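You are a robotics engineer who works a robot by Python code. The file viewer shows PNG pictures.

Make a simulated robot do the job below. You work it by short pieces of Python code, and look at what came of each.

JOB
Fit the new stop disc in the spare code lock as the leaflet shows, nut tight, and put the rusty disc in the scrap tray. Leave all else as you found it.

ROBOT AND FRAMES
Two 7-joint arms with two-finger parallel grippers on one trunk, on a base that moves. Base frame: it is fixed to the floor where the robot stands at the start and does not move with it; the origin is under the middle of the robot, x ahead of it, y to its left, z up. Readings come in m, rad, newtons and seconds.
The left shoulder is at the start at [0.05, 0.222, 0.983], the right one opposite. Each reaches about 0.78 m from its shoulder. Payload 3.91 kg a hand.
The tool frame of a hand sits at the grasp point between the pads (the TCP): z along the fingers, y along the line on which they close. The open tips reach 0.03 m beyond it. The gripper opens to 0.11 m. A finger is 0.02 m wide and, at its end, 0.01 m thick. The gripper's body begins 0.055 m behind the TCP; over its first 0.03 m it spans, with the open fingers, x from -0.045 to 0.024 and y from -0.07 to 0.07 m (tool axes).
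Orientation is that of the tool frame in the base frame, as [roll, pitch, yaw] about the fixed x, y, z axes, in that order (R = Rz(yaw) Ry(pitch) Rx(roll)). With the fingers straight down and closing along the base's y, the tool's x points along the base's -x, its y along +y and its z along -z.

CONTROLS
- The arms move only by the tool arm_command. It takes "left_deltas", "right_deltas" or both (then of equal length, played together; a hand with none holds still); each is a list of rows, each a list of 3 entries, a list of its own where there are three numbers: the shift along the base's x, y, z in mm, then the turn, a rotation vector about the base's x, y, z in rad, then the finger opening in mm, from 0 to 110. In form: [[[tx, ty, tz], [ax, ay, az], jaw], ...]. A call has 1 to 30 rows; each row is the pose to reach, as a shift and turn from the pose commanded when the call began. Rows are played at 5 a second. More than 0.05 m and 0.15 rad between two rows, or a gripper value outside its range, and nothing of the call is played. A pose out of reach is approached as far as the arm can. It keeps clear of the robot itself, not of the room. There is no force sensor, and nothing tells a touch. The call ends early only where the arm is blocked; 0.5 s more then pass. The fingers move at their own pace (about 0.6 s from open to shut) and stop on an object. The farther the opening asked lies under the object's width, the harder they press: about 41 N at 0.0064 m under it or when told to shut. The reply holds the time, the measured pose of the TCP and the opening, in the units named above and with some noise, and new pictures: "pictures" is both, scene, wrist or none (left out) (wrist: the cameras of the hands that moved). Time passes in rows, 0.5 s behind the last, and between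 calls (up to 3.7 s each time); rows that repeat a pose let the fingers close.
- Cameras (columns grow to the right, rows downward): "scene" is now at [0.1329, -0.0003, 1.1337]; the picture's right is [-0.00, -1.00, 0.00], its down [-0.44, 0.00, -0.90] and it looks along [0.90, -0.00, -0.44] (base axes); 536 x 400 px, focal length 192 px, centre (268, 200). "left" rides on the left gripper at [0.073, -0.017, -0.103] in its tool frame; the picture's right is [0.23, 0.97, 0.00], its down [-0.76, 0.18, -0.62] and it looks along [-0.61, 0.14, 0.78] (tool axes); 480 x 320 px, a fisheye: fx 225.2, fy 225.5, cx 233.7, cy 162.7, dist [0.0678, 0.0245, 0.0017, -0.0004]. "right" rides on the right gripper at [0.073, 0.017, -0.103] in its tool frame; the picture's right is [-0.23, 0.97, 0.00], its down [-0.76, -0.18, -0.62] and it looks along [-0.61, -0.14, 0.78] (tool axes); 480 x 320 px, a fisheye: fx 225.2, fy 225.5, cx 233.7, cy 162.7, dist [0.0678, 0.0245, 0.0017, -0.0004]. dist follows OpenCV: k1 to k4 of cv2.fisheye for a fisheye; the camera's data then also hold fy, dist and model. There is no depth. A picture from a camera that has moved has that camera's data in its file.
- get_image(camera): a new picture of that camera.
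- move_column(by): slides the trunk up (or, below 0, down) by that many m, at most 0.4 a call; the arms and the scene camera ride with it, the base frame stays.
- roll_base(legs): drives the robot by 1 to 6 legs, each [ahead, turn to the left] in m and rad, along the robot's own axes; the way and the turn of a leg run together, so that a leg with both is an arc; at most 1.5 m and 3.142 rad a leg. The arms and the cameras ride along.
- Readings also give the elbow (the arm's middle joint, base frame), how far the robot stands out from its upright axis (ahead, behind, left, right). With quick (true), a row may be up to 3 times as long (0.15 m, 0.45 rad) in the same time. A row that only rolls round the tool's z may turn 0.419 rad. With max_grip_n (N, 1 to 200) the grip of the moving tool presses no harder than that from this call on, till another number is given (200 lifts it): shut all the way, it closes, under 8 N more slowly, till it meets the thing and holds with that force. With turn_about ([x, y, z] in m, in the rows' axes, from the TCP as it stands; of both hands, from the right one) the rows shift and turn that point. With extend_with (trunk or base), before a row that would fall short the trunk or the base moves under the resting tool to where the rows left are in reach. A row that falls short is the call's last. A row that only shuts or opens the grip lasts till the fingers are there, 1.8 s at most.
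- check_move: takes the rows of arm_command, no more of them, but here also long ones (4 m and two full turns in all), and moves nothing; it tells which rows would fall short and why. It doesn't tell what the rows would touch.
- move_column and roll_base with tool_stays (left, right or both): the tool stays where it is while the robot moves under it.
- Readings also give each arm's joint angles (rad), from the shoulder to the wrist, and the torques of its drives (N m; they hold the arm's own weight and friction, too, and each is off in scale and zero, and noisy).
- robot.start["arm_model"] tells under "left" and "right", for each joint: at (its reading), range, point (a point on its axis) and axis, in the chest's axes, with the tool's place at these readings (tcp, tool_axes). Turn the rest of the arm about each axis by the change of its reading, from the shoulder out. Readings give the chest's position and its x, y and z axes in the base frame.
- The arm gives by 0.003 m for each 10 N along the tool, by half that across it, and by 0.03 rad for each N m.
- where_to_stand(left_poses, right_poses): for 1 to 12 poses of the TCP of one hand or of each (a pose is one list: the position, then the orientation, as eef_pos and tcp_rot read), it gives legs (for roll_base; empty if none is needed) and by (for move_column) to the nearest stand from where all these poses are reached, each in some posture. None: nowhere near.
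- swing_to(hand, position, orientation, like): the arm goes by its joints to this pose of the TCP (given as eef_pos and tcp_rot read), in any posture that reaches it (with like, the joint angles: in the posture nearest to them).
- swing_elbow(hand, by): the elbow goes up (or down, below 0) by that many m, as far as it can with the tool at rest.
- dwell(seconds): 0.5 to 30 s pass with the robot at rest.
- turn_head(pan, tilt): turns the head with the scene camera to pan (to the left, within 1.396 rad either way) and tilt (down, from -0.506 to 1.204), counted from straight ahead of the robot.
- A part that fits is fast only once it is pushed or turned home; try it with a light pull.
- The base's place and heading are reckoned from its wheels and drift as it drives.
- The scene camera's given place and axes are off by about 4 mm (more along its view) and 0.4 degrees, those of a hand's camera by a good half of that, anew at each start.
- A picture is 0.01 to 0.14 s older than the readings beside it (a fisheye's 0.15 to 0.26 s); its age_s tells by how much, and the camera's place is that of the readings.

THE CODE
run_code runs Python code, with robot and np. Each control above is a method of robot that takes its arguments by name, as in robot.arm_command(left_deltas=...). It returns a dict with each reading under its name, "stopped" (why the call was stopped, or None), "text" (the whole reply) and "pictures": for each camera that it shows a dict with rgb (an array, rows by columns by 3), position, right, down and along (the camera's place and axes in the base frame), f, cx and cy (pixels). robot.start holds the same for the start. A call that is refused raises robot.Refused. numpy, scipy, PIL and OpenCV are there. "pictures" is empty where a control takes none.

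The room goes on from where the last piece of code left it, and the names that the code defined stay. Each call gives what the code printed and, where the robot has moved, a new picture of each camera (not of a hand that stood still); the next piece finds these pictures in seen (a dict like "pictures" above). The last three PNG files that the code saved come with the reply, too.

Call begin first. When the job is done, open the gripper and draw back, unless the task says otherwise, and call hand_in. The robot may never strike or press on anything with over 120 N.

Request:
begin()

```text
The code runs in /workdir/runs/start0.
time_s: 0.0
left_eef_pos: [0.3355, 0.0648, 0.9327]
left_tcp_rot: [-3.141, 0.0, 3.14]
left_finger_gap: 0.1098
left_joint angles: [1.651, 0.438, -1.159, 1.981, -1.312, 1.944, -1.532]
left_joint torques: [9.18, -0.02, 7.99, -1.29, -0.03, -0.02, -0.06]
left_elbow: [0.3268, 0.3321, 1.013]
right_eef_pos: [0.3448, -0.2115, 0.9117]
right_tcp_rot: [-3.141, -0.002, -3.141]
right_finger_gap: 0.11
right_joint angles: [1.478, 0.929, -1.007, 2.136, -1.344, 2.011, -1.897]
right_joint torques: [9.43, 0.49, 4.77, -1.05, -0.03, 0.02, -0.08]
right_elbow: [0.2403, -0.4489, 0.9757]
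trunk travel left (down, up): [-0.225, 0.257]
robot x, y, heading: [0.0042, 0.0019, 0.001]
stands out: [0.392, 0.293, 0.397, 0.519]
chest position: [0.0007, -0.0004, 0.9822]
chest axes: [[1.0, 0.0, 0.0], [0.0, 1.0, 0.0], [0.0, 0.0, 1.0]]
head pan, tilt: [-0.003, 0.457]
at 0 s; pictures: scene, right, left
```

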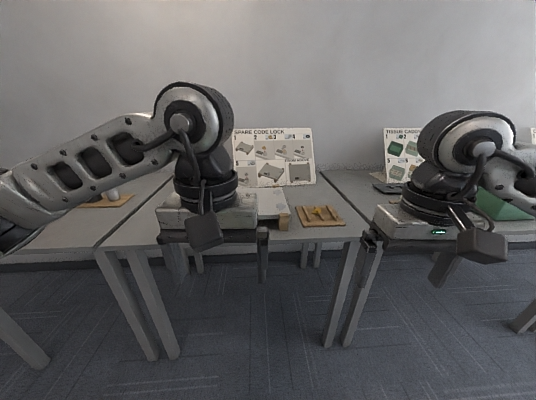

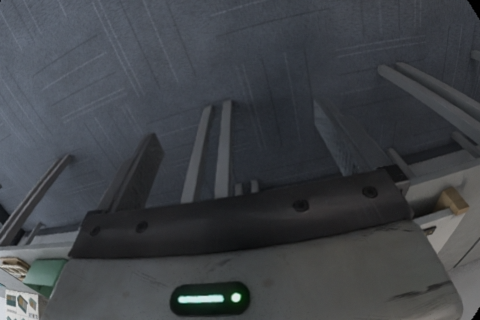

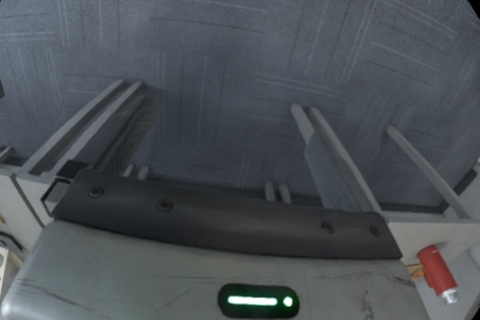

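```python
from PIL import Image
import cv2
print(robot.start.keys())
print(robot.start['arm_model'])
def save(img,name,crop=None,s=3):
    a=img
    if crop is not None:
        x0,y0,x1,y1=crop; a=a[y0:y1,x0:x1]
    im=Image.fromarray(np.ascontiguousarray(a).astype(np.uint8)); im=im.resize((int(im.width*s),int(im.height*s)),Image.LANCZOS); im.save(name)
p=robot.start['pictures']['scene']
print({k:v for k,v in p.items() if k!='rgb'})
save(p['rgb'],'a.png',(150,100,400,280),5)
```

```text
dict_keys(['stopped', 'text', 'time_s', 'left_eef_pos', 'left_tcp_rot', 'left_finger_gap', 'left_joint angles', 'left_joint torques', 'left_elbow', 'right_eef_pos', 'right_tcp_rot', 'right_finger_gap', 'right_joint angles', 'right_joint torques', 'right_elbow', 'trunk travel left (down, up)', 'robot x, y, heading', 'stands out', 'chest position', 'chest axes', 'head pan, tilt', 'pictures', 'arm_model'])
{'left': {'at': [1.65143, 0.43755, -1.15977, 1.9813, -1.31179, 1.9443, -1.5331], 'range': [[-1.15192, 2.96706], [-0.40143, 2.56563], [-2.56563, 2.56563], [0.03491, 2.51327], [-2.86234, 2.86234], [-2.00713, 2.00713], [-3.00197, 3.00197]], 'point': [[0.05, 0.1578, 0.0], [0.05, 0.2222, 0.0], [0.1306, 0.2601, 0.0065], [0.3258, 0.3317, 0.0303], [0.342, 0.2471, 0.0687], [0.3351, 0.0649, 0.1401], [0.3351, 0.0649, 0.0851]], 'axis': [[0.0, -1.0, 0.0], [-0.0806, 0.0, 0.9967], [-0.9029, -0.4237, -0.073], [0.2427, -0.3619, -0.9001], [0.0349, 0.9305, -0.3647], [0.9993, -0.0375, 0.0], [0.0, -0.0002, 1.0]], 'slides': [False, False, False, False, False, False, False], 'tcp': [0.3351, 0.0649, -0.0499], 'tool_axes': [[-1.0, -0.0002, 0.0], [-0.0002, 1.0, 0.0002], [0.0, 0.0002, -1.0]]}, 'right': {'at': [1.47777, 0.92799, -1.00793, 2.13698, -1.34338, 2.00992, -1.89787], 'range': [[-1.15192, 2.96706], [-0.40143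, 2.56563], [-2.56563, 2.56563], [0.03491, 2.51327], [-2.86234, 2.86234], [-2.00713, 2.00713], [-3.00197, 3.00197]], 'point': [[0.05, -0.1578, 0.0], [0.05, -0.2222, 0.0], [0.1033, -0.2937, -0.005], [0.2421, -0.4503, -0.0072], [0.2867, -0.3794, 0.0361], [0.3436, -0.2115, 0.1193], [0.3436, -0.2115, 0.0643]], 'axis': [[0.0, -1.0, 0.0], [-0.0929, 0.0, -0.9957], [0.5969, -0.8004, -0.0557], [-0.3467, -0.3199, 0.8818], [0.2905, 0.8572, 0.4252], [-0.9471, 0.321, -0.0002], [0.0002, 0.0, -1.0]], 'slides': [False, False, False, False, False, False, False], 'tcp': [0.3436, -0.2115, -0.0707], 'tool_axes': [[-1.0, -0.0003, -0.0002], [-0.0003, 1.0, 0.0], [0.0002, 0.0, -1.0]]}}
{'position': array([ 1.3290e-01, -3.0000e-04,  1.1337e+00]), 'right': array([-0.0032, -1.    ,  0.    ]), 'down': array([-0.4411,  0.0014, -0.8974]), 'along': array([ 0.8974, -0.0029, -0.4411]), 'f': 191.7, 'cx': 268.0, 'cy': 200.0, 'age_s': 0.024}
at 0 s; pictures: a.png
```

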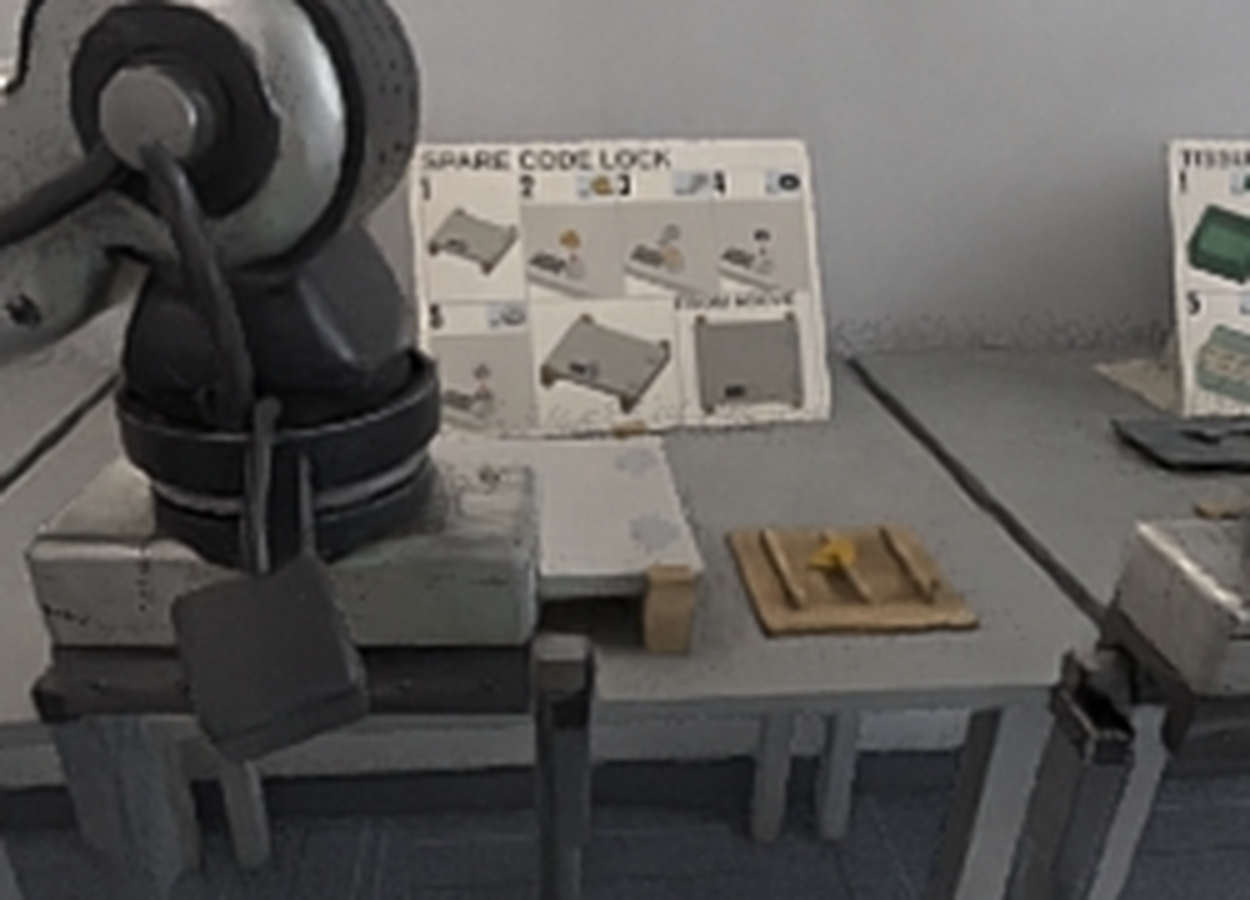

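```python
from scipy.spatial.transform import Rotation as Rot
import time
S={'r':robot.start}
def upd(r):
    S['r']=r
    if r.get('stopped'): print('STOPPED:',r['stopped'])
    return r
def pose(h):
    r=S['r']; return np.array(r[h+'_eef_pos'],float), Rot.from_euler('xyz',r[h+'_tcp_rot'])
JAW={'left':110,'right':110}
def rows_to(h,p=None,R=None,jaw=None,step=0.04,astep=0.12,nmin=1):
    p0,R0=pose(h)
    dp=np.zeros(3) if p is None else np.array(p)-p0
    rv=np.zeros(3) if R is None else (R*R0.inv()).as_rotvec()
    n=int(max(nmin,np.ceil(np.linalg.norm(dp)/step),np.ceil(np.linalg.norm(rv)/astep)))
    j=JAW[h] if jaw is None else jaw
    return [[list(dp*1000*(i+1)/n),list(rv*(i+1)/n),j] for i in range(n)]
def goto(h,p=None,R=None,jaw=None,step=0.04,astep=0.12,pictures='none',**kw):
    rows=rows_to(h,p,R,jaw,step,astep)
    if jaw is not None: JAW[h]=jaw
    while len(rows)>30:
        r=upd(robot.arm_command(**{h+'_deltas':rows[:30]},pictures='none',**kw))
        if r['stopped']: return r
        rows=rows_to(h,p,R,jaw,step,astep)
    r=upd(robot.arm_command(**{h+'_deltas':rows},pictures=pictures,**kw))
    return r
def st():
    r=S['r']
    for h in ['left','right']:
        print(h,np.round(r[h+'_eef_pos'],4),np.round(r[h+'_tcp_rot'],3),r[h+'_finger_gap'],np.round(r[h+'_joint angles'],2))
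    print('t',r['time_s'],'base',r['robot x, y, heading'],'chest',r['chest position'])
r=goto('left',[0.33,0.33,0.95]); st()
r=goto('right',[0.33,-0.33,0.95]); st()
r=upd(robot.turn_head(pan=0,tilt=0.45))
save(r['pictures']['scene']['rgb'],'a.png',(150,100,400,280),5)
```

```text
left [0.3281 0.3302 0.951 ] [-3.138e+00 -1.000e-03 -3.142e+00] 0.1098 [ 1.85  1.32 -1.3   2.05 -1.24  2.   -2.33]
right [ 0.3448 -0.2117  0.9117] [-3.141e+00 -2.000e-03 -3.141e+00] 0.11 [ 1.48  0.93 -1.01  2.14 -1.35  2.01 -1.9 ]
t 1.9 base [0.0042, 0.0019, 0.001] chest [-0.0009, -0.0004, 0.9833]
left [0.3283 0.3297 0.9511] [-3.142e+00  1.000e-03 -3.141e+00] 0.1098 [ 1.89  1.32 -1.35  2.05 -1.23  2.   -2.33]
right [ 0.3309 -0.331   0.9496] [ 3.139e+00 -1.000e-03 -3.138e+00] 0.11 [ 1.78  1.32 -1.24  2.05 -1.25  2.02 -2.33]
t 3.2 base [0.0042, 0.0019, 0.001] chest [-0.0008, -0.0002, 0.9832]
at 4 s; pictures: scene, right, left, a.png
```

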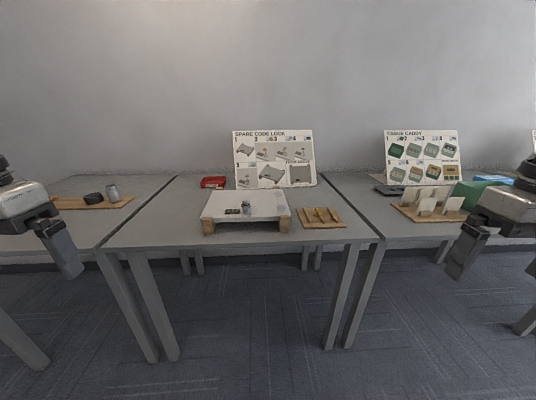

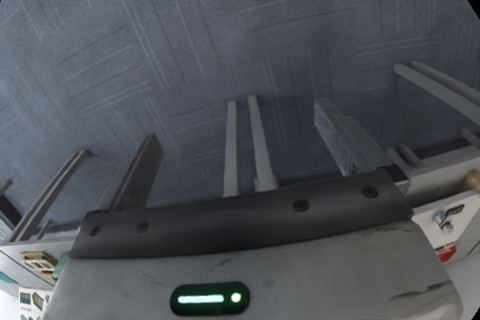

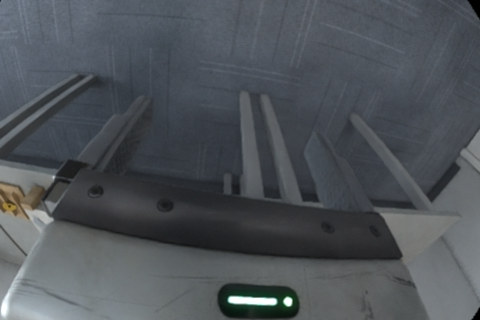

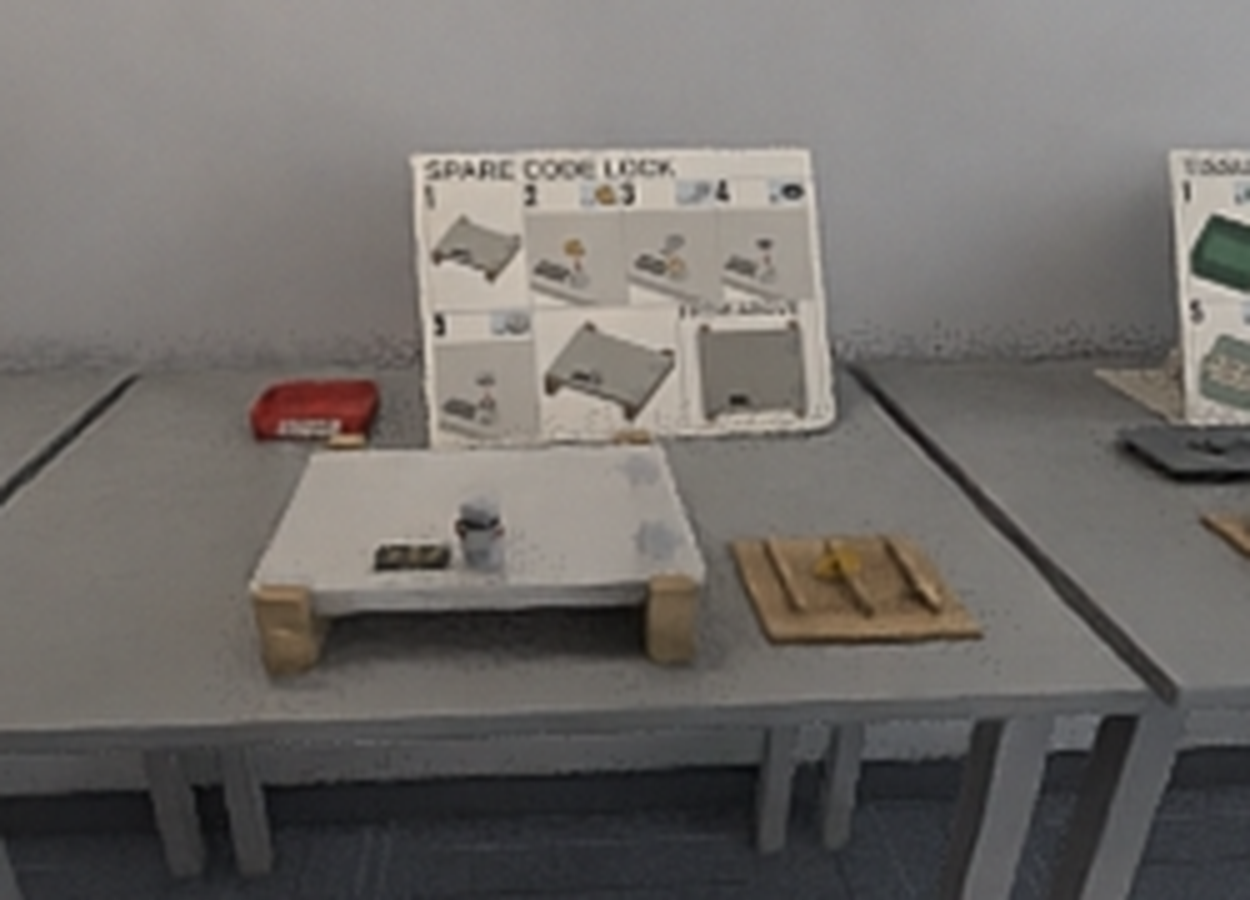

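```python
P0=seen['scene']
print(seen['left'].keys(), {k:v for k,v in seen['left'].items() if k!='rgb'})
def ray(P,u,v):
    if 'dist' in P and P.get('dist') is not None:
        K=np.array([[P['f'],0,P['cx']],[0,P.get('fy',P['f']),P['cy']],[0,0,1.]])
        xd=(u-P['cx'])/P['f']; yd=(v-P['cy'])/P.get('fy',P['f'])
        td=np.hypot(xd,yd); k=P['dist']; t=td
        for _ in range(20):
            t=td/(1+k[0]*t**2+k[1]*t**4+k[2]*t**6+k[3]*t**8)
        s=np.sin(t)/td if td>1e-9 else 1
        d=np.array(P['right'])*xd*s+np.array(P['down'])*yd*s+np.array(P['along'])*np.cos(t)
    else:
        d=np.array(P['along'])+np.array(P['right'])*(u-P['cx'])/P['f']+np.array(P['down'])*(v-P['cy'])/P['f']
    return np.array(P['position'],float), d/np.linalg.norm(d)
def proj(P,X):
    X=np.atleast_2d(X)-np.array(P['position'])
    x=X@np.array(P['right']); y=X@np.array(P['down']); z=X@np.array(P['along'])
    if P.get('dist') is not None:
        k=P['dist']; r=np.hypot(x,y); t=np.arctan2(r,z); td=t*(1+k[0]*t**2+k[1]*t**4+k[2]*t**6+k[3]*t**8)
        s=td/np.maximum(r,1e-12)
        return np.stack([P['cx']+P['f']*x*s,P['cy']+P.get('fy',P['f'])*y*s],-1)
    return np.stack([P['cx']+P['f']*x/z,P['cy']+P['f']*y/z],-1)
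def onz(P,u,v,z):
    o,d=ray(P,u,v); return o+d*(z-o[2])/d[2]
def tri(obs):
    A=np.zeros((3,3));b=np.zeros(3)
    for P,u,v in obs:
        o,d=ray(P,u,v); M=np.eye(3)-np.outer(d,d); A+=M;b+=M@o
    X=np.linalg.solve(A,b)
    return X,[np.round(proj(P,X)[0]-[u,v],1) for P,u,v in obs]
print(onz(P0,330,347,0),onz(P0,172,359,0))
r=upd(robot.roll_base(legs=[[0.25,0]])); st(); print(r['stands out'])
r=upd(robot.turn_head(pan=0,tilt=0.6))
P1=r['pictures']['scene']
save(P1['rgb'],'a.png',(130,60,430,300),4)
```

```text
dict_keys(['position', 'right', 'down', 'along', 'f', 'cx', 'cy', 'fy', 'dist', 'model', 'age_s', 'rgb']) {'position': array([0.2542, 0.3133, 1.0547]), 'right': array([-0.2271,  0.9738,  0.0012]), 'down': array([0.7618, 0.1769, 0.6232]), 'along': array([ 0.6066,  0.1424, -0.7821]), 'f': 225.2, 'cx': 233.7, 'cy': 162.7, 'fy': 225.5, 'dist': array([ 0.0678,  0.0245,  0.0017, -0.0004]), 'model': 'fisheye', 'age_s': 0.19}
[ 0.70515986 -0.32613594  0.        ] [0.65148241 0.4811917  0.        ]
left [0.573  0.3306 0.9522] [-3.142e+00  1.000e-03 -3.139e+00] 0.1098 [ 1.89  1.32 -1.35  2.05 -1.23  2.   -2.33]
right [ 0.574  -0.3291  0.9497] [ 3.139e+00 -1.000e-03 -3.139e+00] 0.11 [ 1.78  1.31 -1.24  2.05 -1.25  2.02 -2.32]
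t 6.1 base [0.2453, 0.0014, 0.005] chest [0.2441, -0.0004, 0.984]
[0.378, 0.293, 0.57, 0.571]
at 7 s; pictures: scene, right, left, a.png
```

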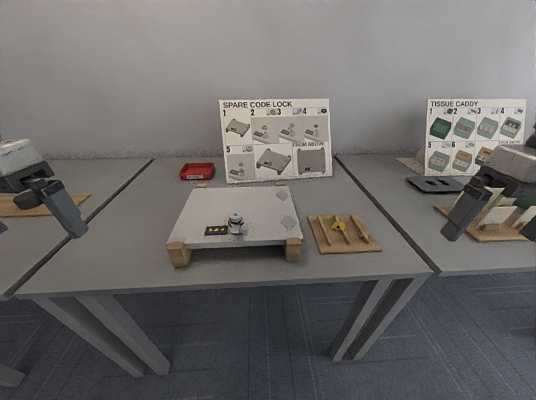

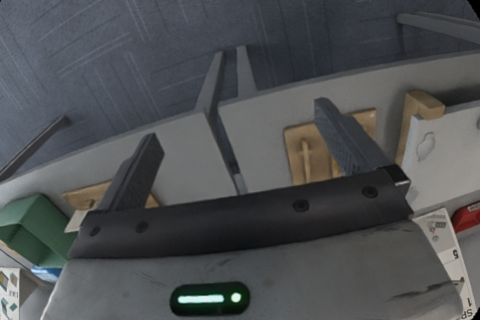

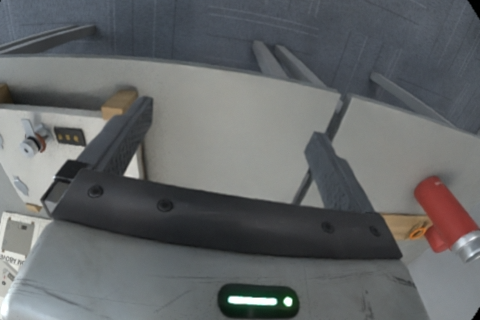

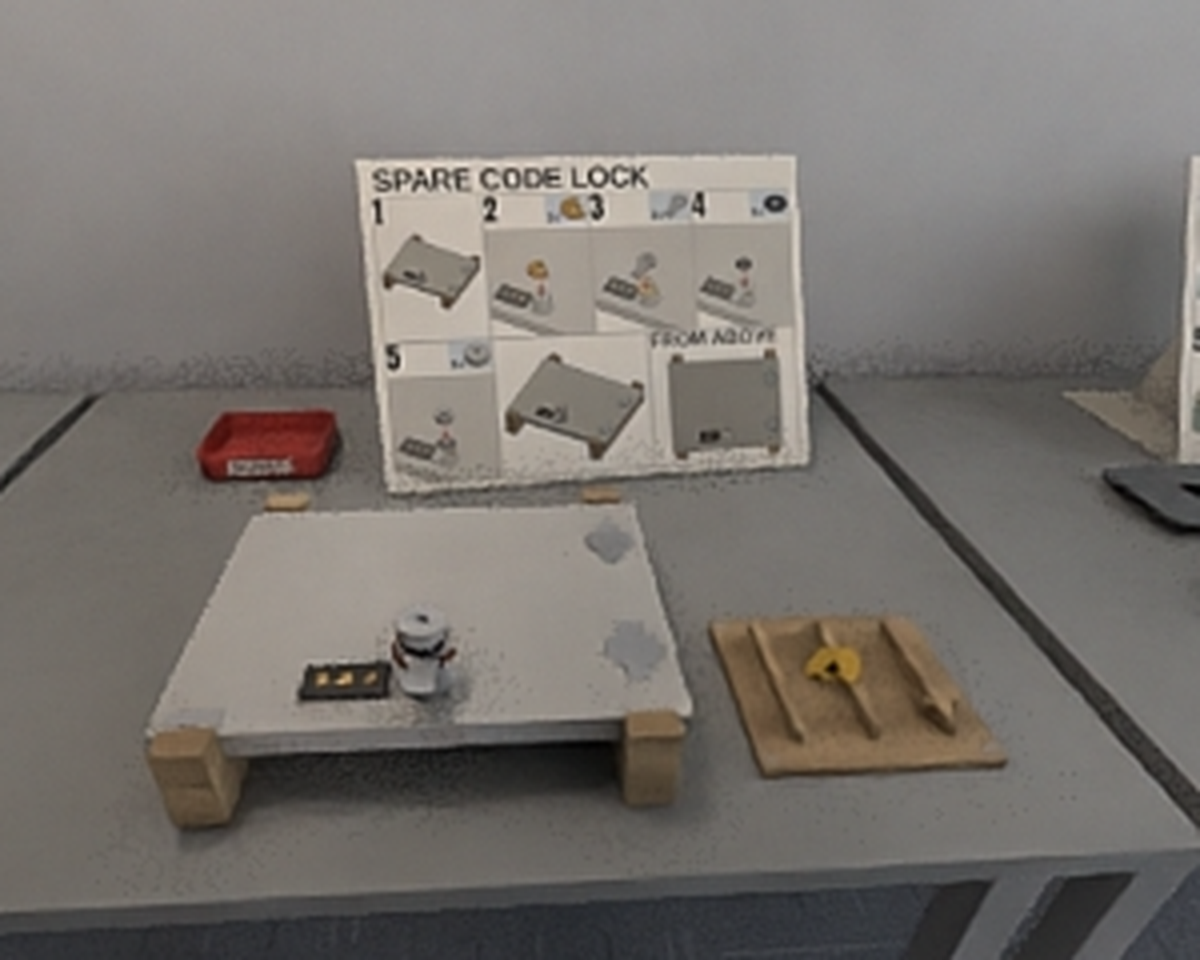

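```python
def c0(u,v): return (P0,u/5+150-0.5,v/5+100-0.5)
def c1(u,v): return (P1,u/4+130-0.5,v/4+60-0.5)
for n,a,b in [('leafTL',(412,157),(355,160)),('leafTR',(808,151),(797,156)),('leafBR',(833,428),(809,464)),('trayFR',(982,635),(1005,763)),('trayFL',(772,642),(764,776)),('trayBL',(730,542),(710,622)),('nut',(480,508),(421,620)),('panelBL',(312,452),(253,516)),('panelBR',(663,447),(634,505)),('panelFR',(704,575),(692,708)),('disc',(838,563),(833,664)),('scrapFL',(255,437),(203,475))]:
    X,e=tri([c0(*a),c1(*b)]); print(n,np.round(X,3),e)
```

```text
leafTL [1.145 0.181 1.03 ] [array([-0., -0.]), array([0. , 0.1])]
leafTR [ 1.133 -0.212  1.036] [array([-0. ,  0.2]), array([ 0.1, -0.3])]
leafBR [ 1.033 -0.242  0.784] [array([ 0.1, -0. ]), array([-0.1,  0. ])]
trayFR [ 0.678 -0.263  0.772] [array([-0.2,  0.1]), array([ 0.3, -0.1])]
trayFL [ 0.665 -0.119  0.775] [array([-0.1,  0. ]), array([ 0.2, -0. ])]
trayBL [ 0.798 -0.108  0.78 ] [array([ 0.2, -0. ]), array([-0.2,  0.1])]
nut [0.709 0.075 0.853] [array([0., 0.]), array([-0., -0.])]
panelBL [0.877 0.234 0.821] [array([0.6, 0.4]), array([-0.9, -0.5])]
panelBR [ 0.887 -0.06   0.823] [array([ 0.1, -0. ]), array([-0.1,  0. ])]
panelFR [ 0.67  -0.072  0.824] [array([ 0.2, -0. ]), array([-0.3,  0.1])]
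disc [ 0.741 -0.177  0.792] [array([-0.2,  0.1]), array([ 0.4, -0.1])]
scrapFL [1.023 0.337 0.777] [array([0.1, 0.1]), array([-0.2, -0.1])]
at 7 s; pictures: none, as the robot has not moved
```

```python
r=upd(robot.turn_head(pan=0,tilt=1.2))
P2=r['pictures']['scene']
save(P2['rgb'],'a.png',None,2)
print({k:v for k,v in P2.items() if k!='rgb'})
```

```text
{'position': array([3.4140e-01, 1.0000e-04, 1.0763e+00]), 'right': array([ 0.0025, -1.    ,  0.    ]), 'down': array([-0.9324, -0.0024, -0.3613]), 'along': array([ 3.613e-01,  9.000e-04, -9.325e-01]), 'f': 191.7, 'cx': 268.0, 'cy': 200.0, 'age_s': 0.023}
at 9 s; pictures: scene, a.png
```

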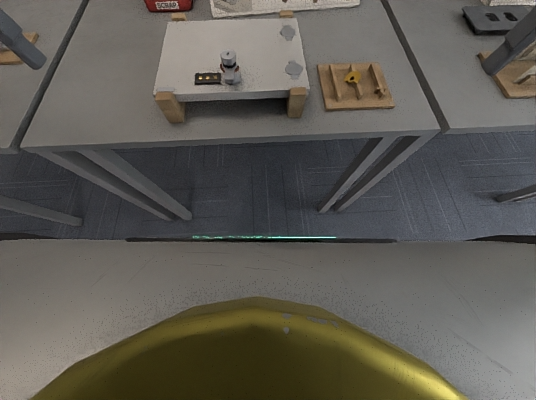

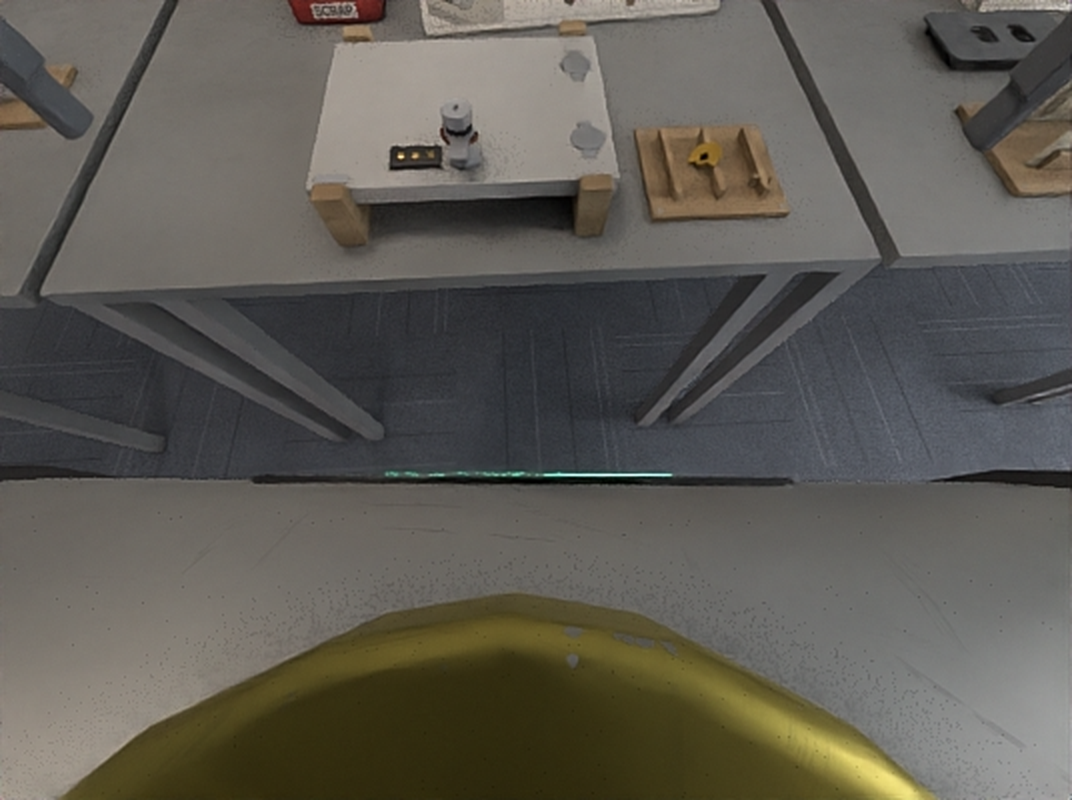

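```python
r=upd(robot.move_column(by=0.10))
r=upd(robot.roll_base(legs=[[0.08,0]])); st()
r=upd(robot.turn_head(pan=0,tilt=0.7))
Rdown=Rot.from_euler('xyz',[np.pi,0,np.pi])
def Rp(pitch_deg=0,yaw_deg=0,roll_deg=0):
    # fingers down; roll about vertical first; pitch>0 swings the fingers forward; then yaw about base z
    return Rot.from_euler('z',yaw_deg,degrees=True)*Rot.from_euler('y',-pitch_deg,degrees=True)*Rot.from_euler('z',roll_deg,degrees=True)*Rdown
def chk(h,p,R):
    p0,R0=pose(h)
    rows=[[list((np.array(p)-p0)*1000),list((R*R0.inv()).as_rotvec()),JAW[h]]]
    r=robot.check_move(**{h+'_deltas':rows}); print(r['text'])
print(Rp(40).as_matrix().round(2))
chk('right',[0.99,-0.1,0.95],Rp(45))
chk('left',[0.99,0.05,0.95],Rp(45))
chk('right',[0.99,-0.13,0.89],Rp(45))
```

```text
left [0.6513 0.331  1.053 ] [-3.141e+00 -1.000e-03 -3.139e+00] 0.1098 [ 1.91  1.32 -1.36  2.05 -1.23  2.   -2.33]
right [ 0.6524 -0.3294  1.0506] [ 3.139e+00 -1.000e-03 -3.141e+00] 0.11 [ 1.8   1.31 -1.25  2.05 -1.25  2.02 -2.32]
t 11.9 base [0.3209, -0.0013, 0.001] chest [0.3222, 0.0003, 1.0835]
[[-0.77  0.    0.64]
 [ 0.    1.    0.  ]
 [-0.64  0.   -0.77]]
every row is in reach
every row is in reach
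every row is in reach
at 13 s; pictures: scene, right, left
```

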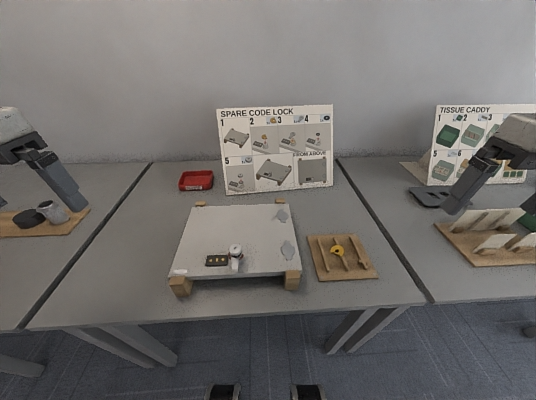

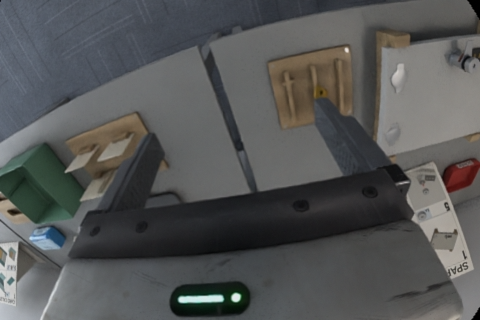

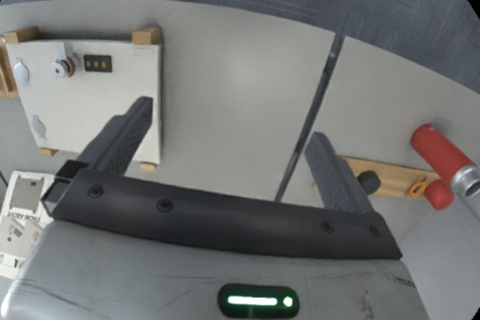

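```python
def grab(cam):
    r=robot.get_image(camera=cam); 
    return r['pictures'][cam]
def rectify(P,O,U,V,w,h,res):
    # plane picture: origin O at centre, U right, V down, size w x h m, res m/px
    nx=int(w/res); ny=int(h/res)
    a=(np.arange(nx)-nx/2+0.5)*res; b=(np.arange(ny)-ny/2+0.5)*res
    A,B=np.meshgrid(a,b)
    X=np.array(O)+A[...,None]*np.array(U)+B[...,None]*np.array(V)
    uv=proj(P,X.reshape(-1,3)).reshape(ny,nx,2).astype(np.float32)
    return cv2.remap(np.ascontiguousarray(P['rgb']).astype(np.uint8),uv[...,0],uv[...,1],cv2.INTER_CUBIC)
LU=np.array([-0.012,-0.393,0.0]);LU/=np.linalg.norm(LU)
LV=np.array([-0.100,0.003,-0.252]);LV/=np.linalg.norm(LV)
LO=np.array([1.088,-0.03,0.908])
r=goto('left',[0.80,0.15,1.03],Rp(30))
r=goto('left',[0.96,0.04,0.98],Rp(45)); st()
robot.dwell(seconds=0.5)
PL=grab('left')
save(PL['rgb'][::-1,::-1],'a.png',None,2.5)
Image.fromarray(rectify(PL,LO,LU,LV,0.46,0.32,0.0004)).save('b.png')
```

```text
left [0.959  0.0388 0.9766] [-3.137  0.782 -3.133] 0.1098 [ 1.64  0.25 -1.59  1.3  -2.21  1.23 -1.96]
right [ 0.6528 -0.3293  1.0507] [ 3.139e+00 -1.000e-03 -3.141e+00] 0.11 [ 1.8   1.31 -1.25  2.05 -1.25  2.01 -2.32]
t 16.7 base [0.3213, -0.0013, 0.001] chest [0.323, -0.0002, 1.0837]
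at 17 s; pictures: scene, left, a.png, b.png
```

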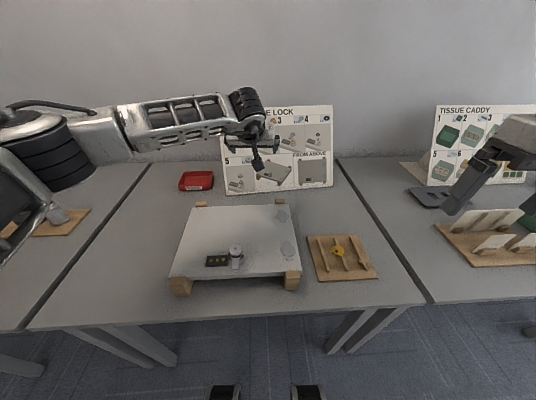

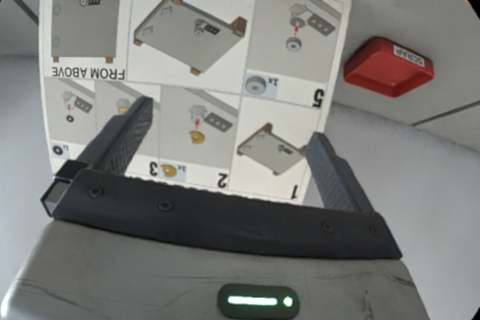

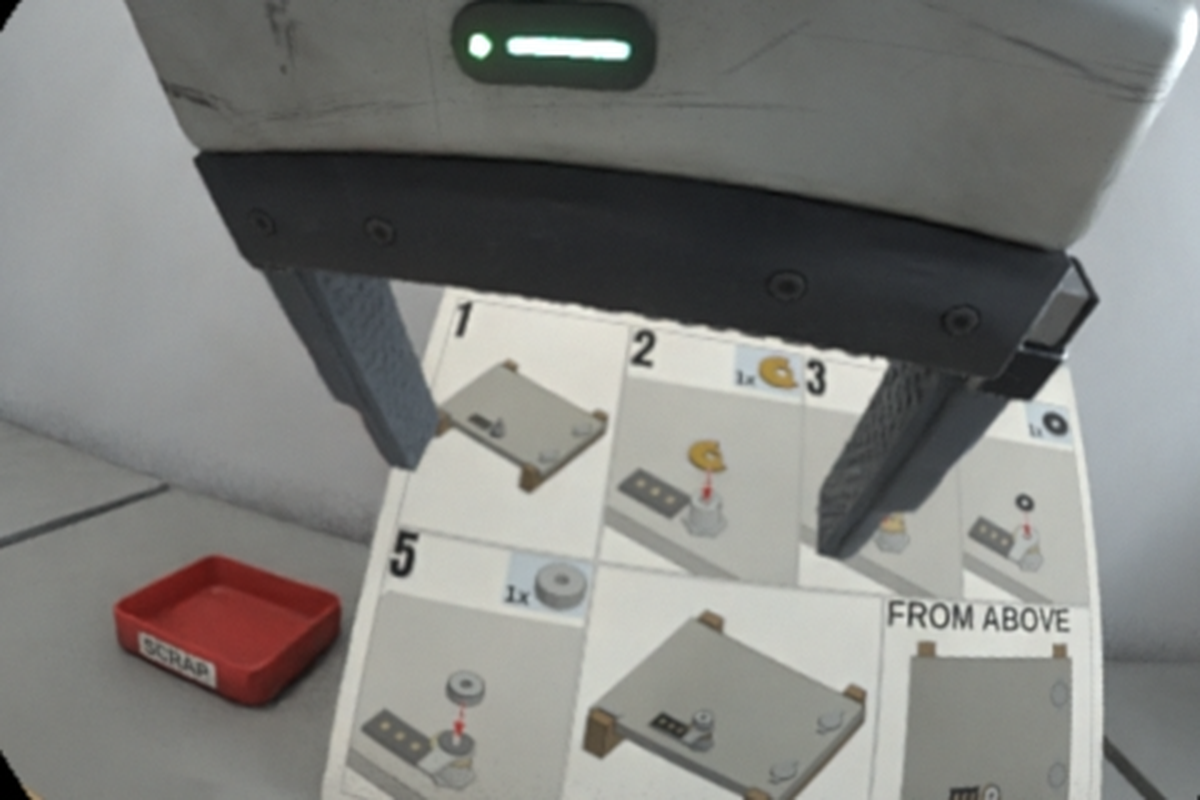

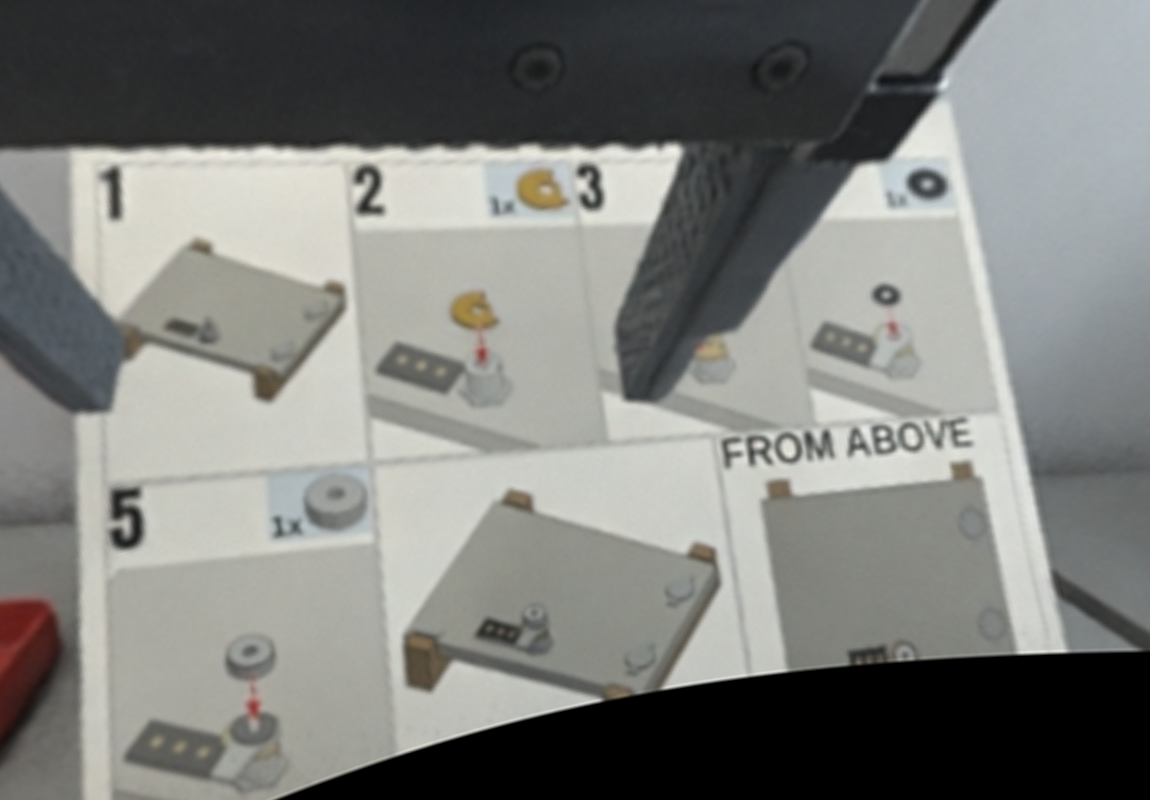

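```python
LP=[PL]
r=goto('left',[0.96,-0.06,0.95],Rp(45)); st()
robot.dwell(seconds=0.5)
PL=grab('left'); LP.append(PL)
save(PL['rgb'][::-1,::-1],'a.png',None,2.5)
Image.fromarray(rectify(PL,LO,LU,LV,0.46,0.32,0.0004)).save('b.png')
```

```text
left [ 0.9605 -0.0585  0.9488] [-3.138  0.785  3.141] 0.1098 [ 1.6  -0.07 -1.62  1.   -2.24  1.19 -1.93]
right [ 0.6529 -0.3291  1.0507] [ 3.139e+00 -1.000e-03 -3.141e+00] 0.11 [ 1.8   1.31 -1.25  2.05 -1.25  2.01 -2.32]
t 18.2 base [0.3213, -0.0013, 0.001] chest [0.3231, -0.0, 1.0837]
at 19 s; pictures: scene, left, a.png, b.png
```

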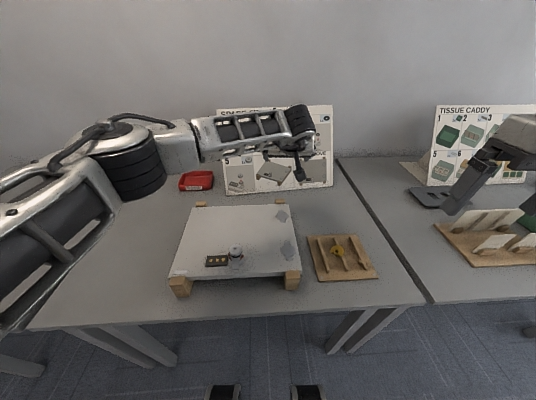

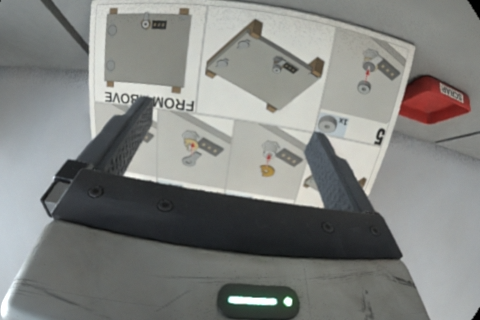

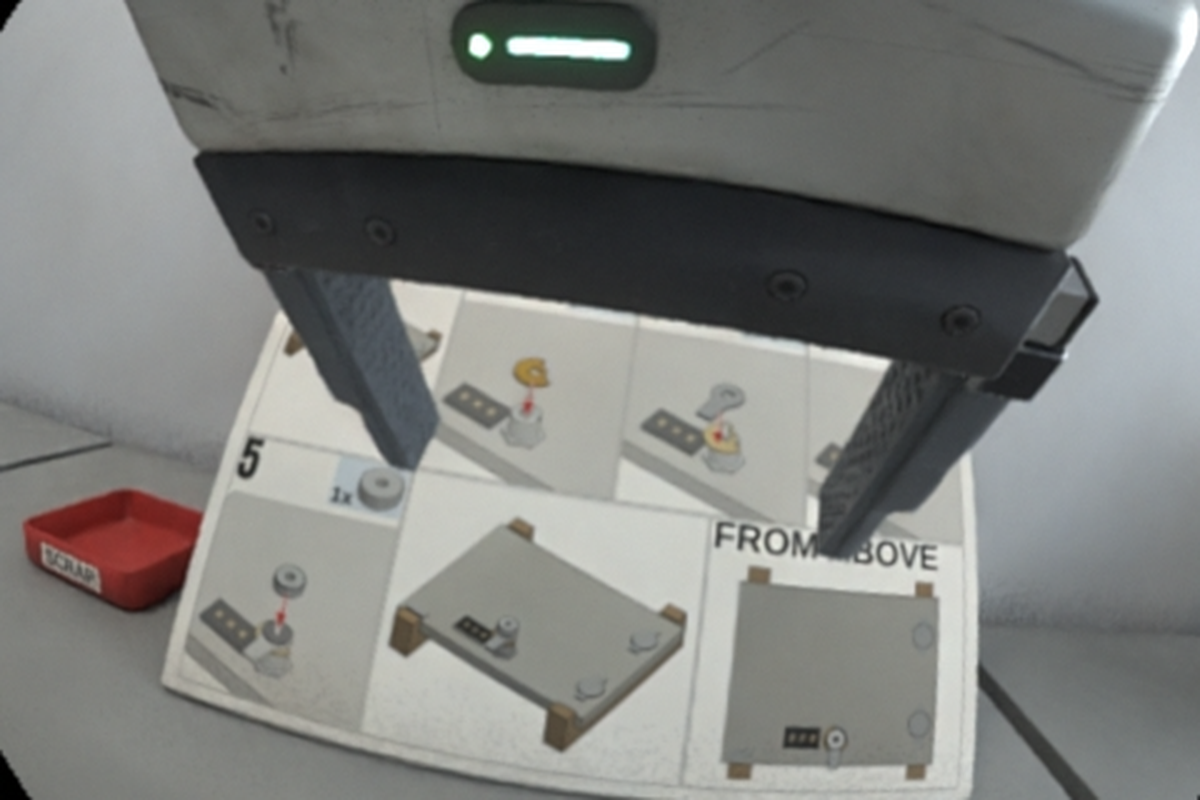

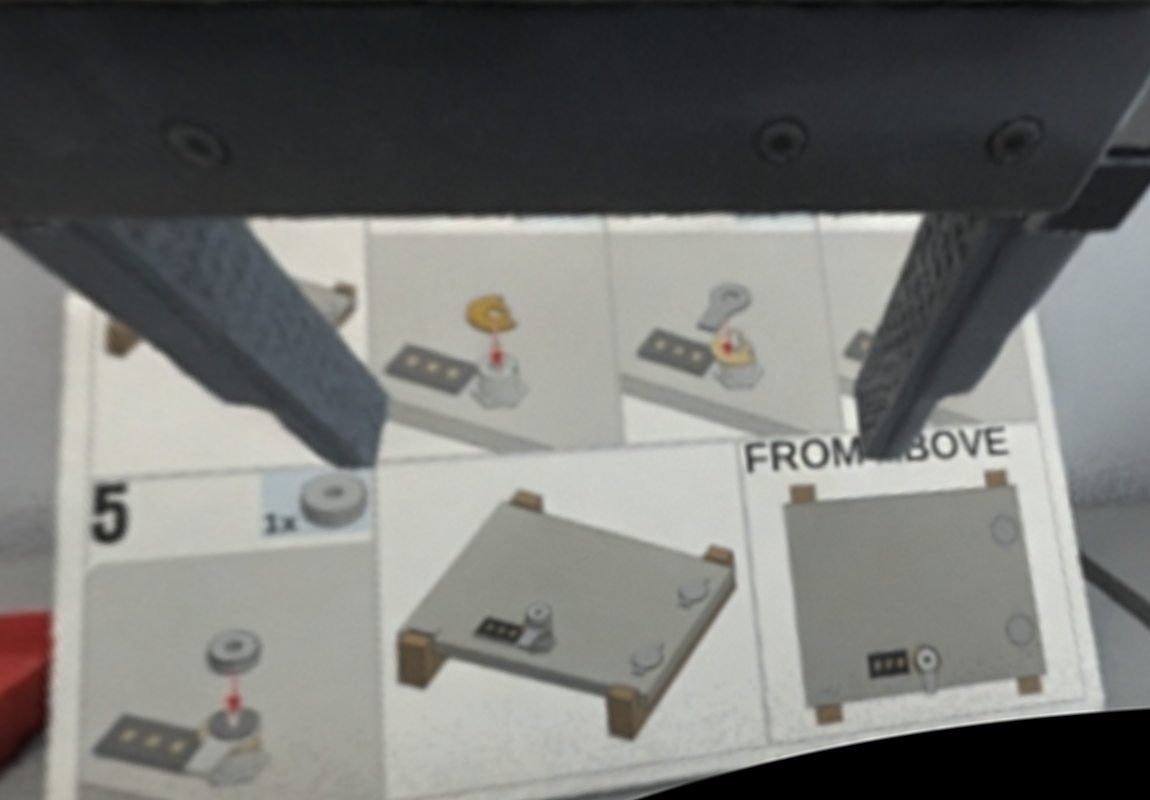

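```python
def cf(P,u,v,s=2.5): return (P,480-u/s-0.5,320-v/s-0.5)
pts=[]
for n,a,b in [('nut5',(465,686),(290,578)),('nuticon',(562,581),(382,485)),('blockTop',(712,621),(521,527)),('F',(894,616),(722,536)),('blkA',(926,650),(759,575)),('blkB',(1060,652),(924,590)),('disc2',(707,456),(532,372)),('arrow2',(707,494),(528,406)),('5',(404,555),(251,458)),('E',(1063,621),(931,556))]:
    X,e=tri([cf(LP[0],*a),cf(LP[1],*b)]); print(n,np.round(X,3),e); pts.append(X)
pts=np.array(pts); c=pts.mean(0); u,s,vt=np.linalg.svd(pts-c); n=vt[2]*np.sign(-vt[2][0]); print(c,n,(pts-c)@n)
```

```text
nut5 [1.042 0.096 0.825] [array([-0.2,  0.4]), array([ 0.2, -0.4])]
nuticon [1.075 0.066 0.873] [array([ 0., -0.]), array([-0.,  0.])]
blockTop [ 1.081 -0.008  0.868] [array([-0.2,  0.4]), array([ 0.2, -0.4])]
F [ 1.103 -0.104  0.876] [array([-0.2,  0.4]), array([ 0.2, -0.5])]
blkA [ 1.099 -0.126  0.861] [array([-0.1,  0.3]), array([ 0.2, -0.3])]
blkB [ 1.113 -0.219  0.862] [array([-0.1,  0.2]), array([ 0.1, -0.2])]
disc2 [1.122 0.009 0.937] [array([-0.1,  0.2]), array([ 0.1, -0.2])]
arrow2 [1.112 0.006 0.92 ] [array([-0.2,  0.4]), array([ 0.2, -0.4])]
5 [1.062 0.142 0.872] [array([-0.2,  0.4]), array([ 0.2, -0.4])]
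E [ 1.125 -0.223  0.877] [array([-0.3,  0.6]), array([ 0.3, -0.6])]
[ 1.09335298 -0.03606291  0.87719031] [-0.85322956 -0.13731104  0.50313517] [-0.00064379 -0.00038861  0.00194773  0.00064564 -0.00051824  0.00078127
 -0.00045019  0.00039222 -0.00032149 -0.00144454]
at 19 s; pictures: none, as the robot has not moved
```

```python
LN=n.copy(); LO=c.copy()
LU=np.cross([0,0,1],LN); LU/=np.linalg.norm(LU)
if LU[1]>0: LU=-LU
LV=np.cross(-LN,LU); 
if LV[2]>0: LV=-LV
print(LU,LV)
def leafpose(T,R,clear=0.025,d=(-0.33,0.1,0.94),h='left'):
    cam=np.array([0.073,-0.017 if h=='left' else 0.017,-0.103]); d=np.array(d)/np.linalg.norm(d)
    M=R.as_matrix()
    for dist in np.arange(0.1,0.4,0.002):
        p=np.array(T)-M@(cam+d*dist)
        tips=[p+M@np.array([a,b,0.03]) for a in(-0.012,0.012) for b in (-0.068,0.068)]
        if min((t-LO)@LN for t in tips)>clear: return p,dist
for T in [(1.118,0.007,0.928),(1.10,-0.17,0.80)]:
  for pit,yaw in [(50,0),(55,-8),(60,-10),(65,-10),(65,0)]:
    R=Rp(pit,yaw); p,dist=leafpose(T,R); print(pit,yaw,p.round(3),dist); chk('left',p,R)
```

```text
[ 0.15888661 -0.98729684  0.        ] [-0.49674376 -0.07994144 -0.86420773]
50 0 [1.071 0.005 0.983] 0.18600000000000008
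left hand would fall short: row 1 (row 1: the arm is stretched; short by 0.016 m and 0.017 rad; no clear posture reaches the last pose from here; it does with the base 0.1 m ahead and 0.0 to the left; with extend_with the robot looks for a place from which the rows are in reach)
55 -8 [1.061 0.013 0.98 ] 0.1920000000000001
every row is in reach
60 -10 [1.057 0.016 0.975] 0.1920000000000001
every row is in reach
65 -10 [1.051 0.016 0.97 ] 0.1940000000000001
every row is in reach
65 0 [1.064 0.006 0.968] 0.18000000000000008
every row is in reach
50 0 [ 1.03  -0.174  0.863] 0.2100000000000001
left hand would fall short: row 1 (row 1: joint 2 at its end (1 is at the shoulder); short by 0.093 m and 0.052 rad; no clear posture reaches the last pose from here; it does with the base 0.2 m ahead and 0.0 to the left; with extend_with the robot looks for a place from which the rows are in reach)
55 -8 [ 1.018 -0.163  0.859] 0.2180000000000001
left hand would fall short: row 1 (row 1: joint 2 at its end (1 is at the shoulder); short by 0.062 m and 0.087 rad; no clear posture reaches the last pose from here; it does with the base 0.1 m ahead and 0.0 to the left and the trunk moved by -0.15; with extend_with the robot looks for a place from which the rows are in reach)
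60 -10 [ 1.011 -0.159  0.852] 0.2200000000000001
left hand would fall short: row 1 (row 1: joint 2 at its end (1 is at the shoulder); short by 0.045 m and 0.087 rad; no clear posture reaches the last pose from here; it does with the base 0.1 m ahead and 0.0 to the left; with extend_with the robot looks for a place from which the rows are in reach)
65 -10 [ 1.005 -0.158  0.844] 0.22200000000000011
left hand would fall short: row 1 (row 1: joint 2 at its end (1 is at the shoulder); short by 0.035 m and 0.087 rad; no clear posture reaches the last pose from here; it does with the base 0.1 m ahead and 0.0 to the left; with extend_with the robot looks for a place from which the rows are in reach)
65 0 [ 1.018 -0.174  0.843] 0.2080000000000001
left hand would fall short: row 1 (row 1: joint 2 at its end (1 is at the shoulder); short by 0.08 m and 0.157 rad; no clear posture reaches the last pose from here; it does with the base 0.2 m ahead and 0.0 to the left; with extend_with the robot looks for a place from which the rows are in reach)
at 19 s; pictures: scene
```

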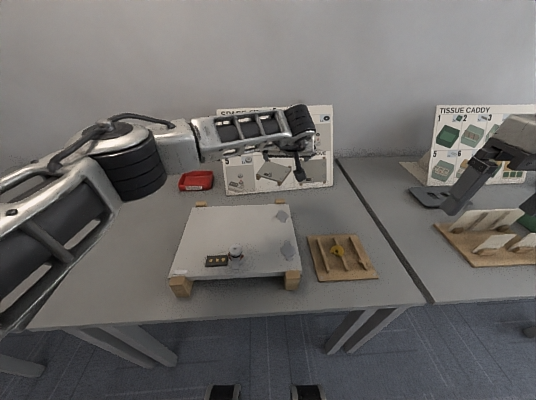

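```python
def fuse(Ps,O,U,V,w,h,res,align=True):
    ims=[rectify(P,O,U,V,w,h,res).astype(np.float32) for P in Ps]
    ref=cv2.cvtColor(ims[0],cv2.COLOR_RGB2GRAY); out=[ims[0]]
    for im in ims[1:]:
        if align:
            W=np.eye(2,3,dtype=np.float32)
            try:
                _,W=cv2.findTransformECC(ref,cv2.cvtColor(im,cv2.COLOR_RGB2GRAY),W,cv2.MOTION_TRANSLATION,(3,60,1e-5),None,5)
            except Exception as e: print('ecc fail')
            im=cv2.warpAffine(im,W,(im.shape[1],im.shape[0]),flags=cv2.INTER_LINEAR+cv2.WARP_INVERSE_MAP,borderMode=cv2.BORDER_REPLICATE)
        out.append(im)
    return np.mean(out,0)
def sharp(im,sig,amt=1.5):
    im=im.astype(np.float32); b=cv2.GaussianBlur(im,(0,0),sig); return np.clip(im+amt*(im-b),0,255).astype(np.uint8)
r=goto('left',[1.0,0.0,0.975],Rp(65))
Ps=[]
for dy in [0.006,0.0,-0.006,-0.012]:
    r=goto('left',[1.060+dy*-0.1,dy,0.968],Rp(65),step=0.02)
    robot.dwell(seconds=0.5)
    Ps.append(grab('left'))
st()
save(Ps[-1]['rgb'][::-1,::-1],'a.png',None,2.5)
T=np.array((1.118,0.007,0.925))
im=fuse(Ps,T,LU,LV,0.07,0.07,0.00008)
Image.fromarray(sharp(im,10)).save('b.png')
```

```text
left [ 1.0606 -0.0115  0.97  ] [3.138 1.132 3.136] 0.1098 [ 1.56 -0.11 -1.73  0.66 -2.51  0.79 -1.88]
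right [ 0.6528 -0.3296  1.0505] [ 3.139e+00 -1.000e-03 -3.141e+00] 0.11 [ 1.8   1.32 -1.25  2.05 -1.25  2.01 -2.33]
t 23.9 base [0.3213, -0.0013, 0.001] chest [0.3231, -0.0004, 1.0837]
at 24 s; pictures: scene, left, a.png, b.png
```

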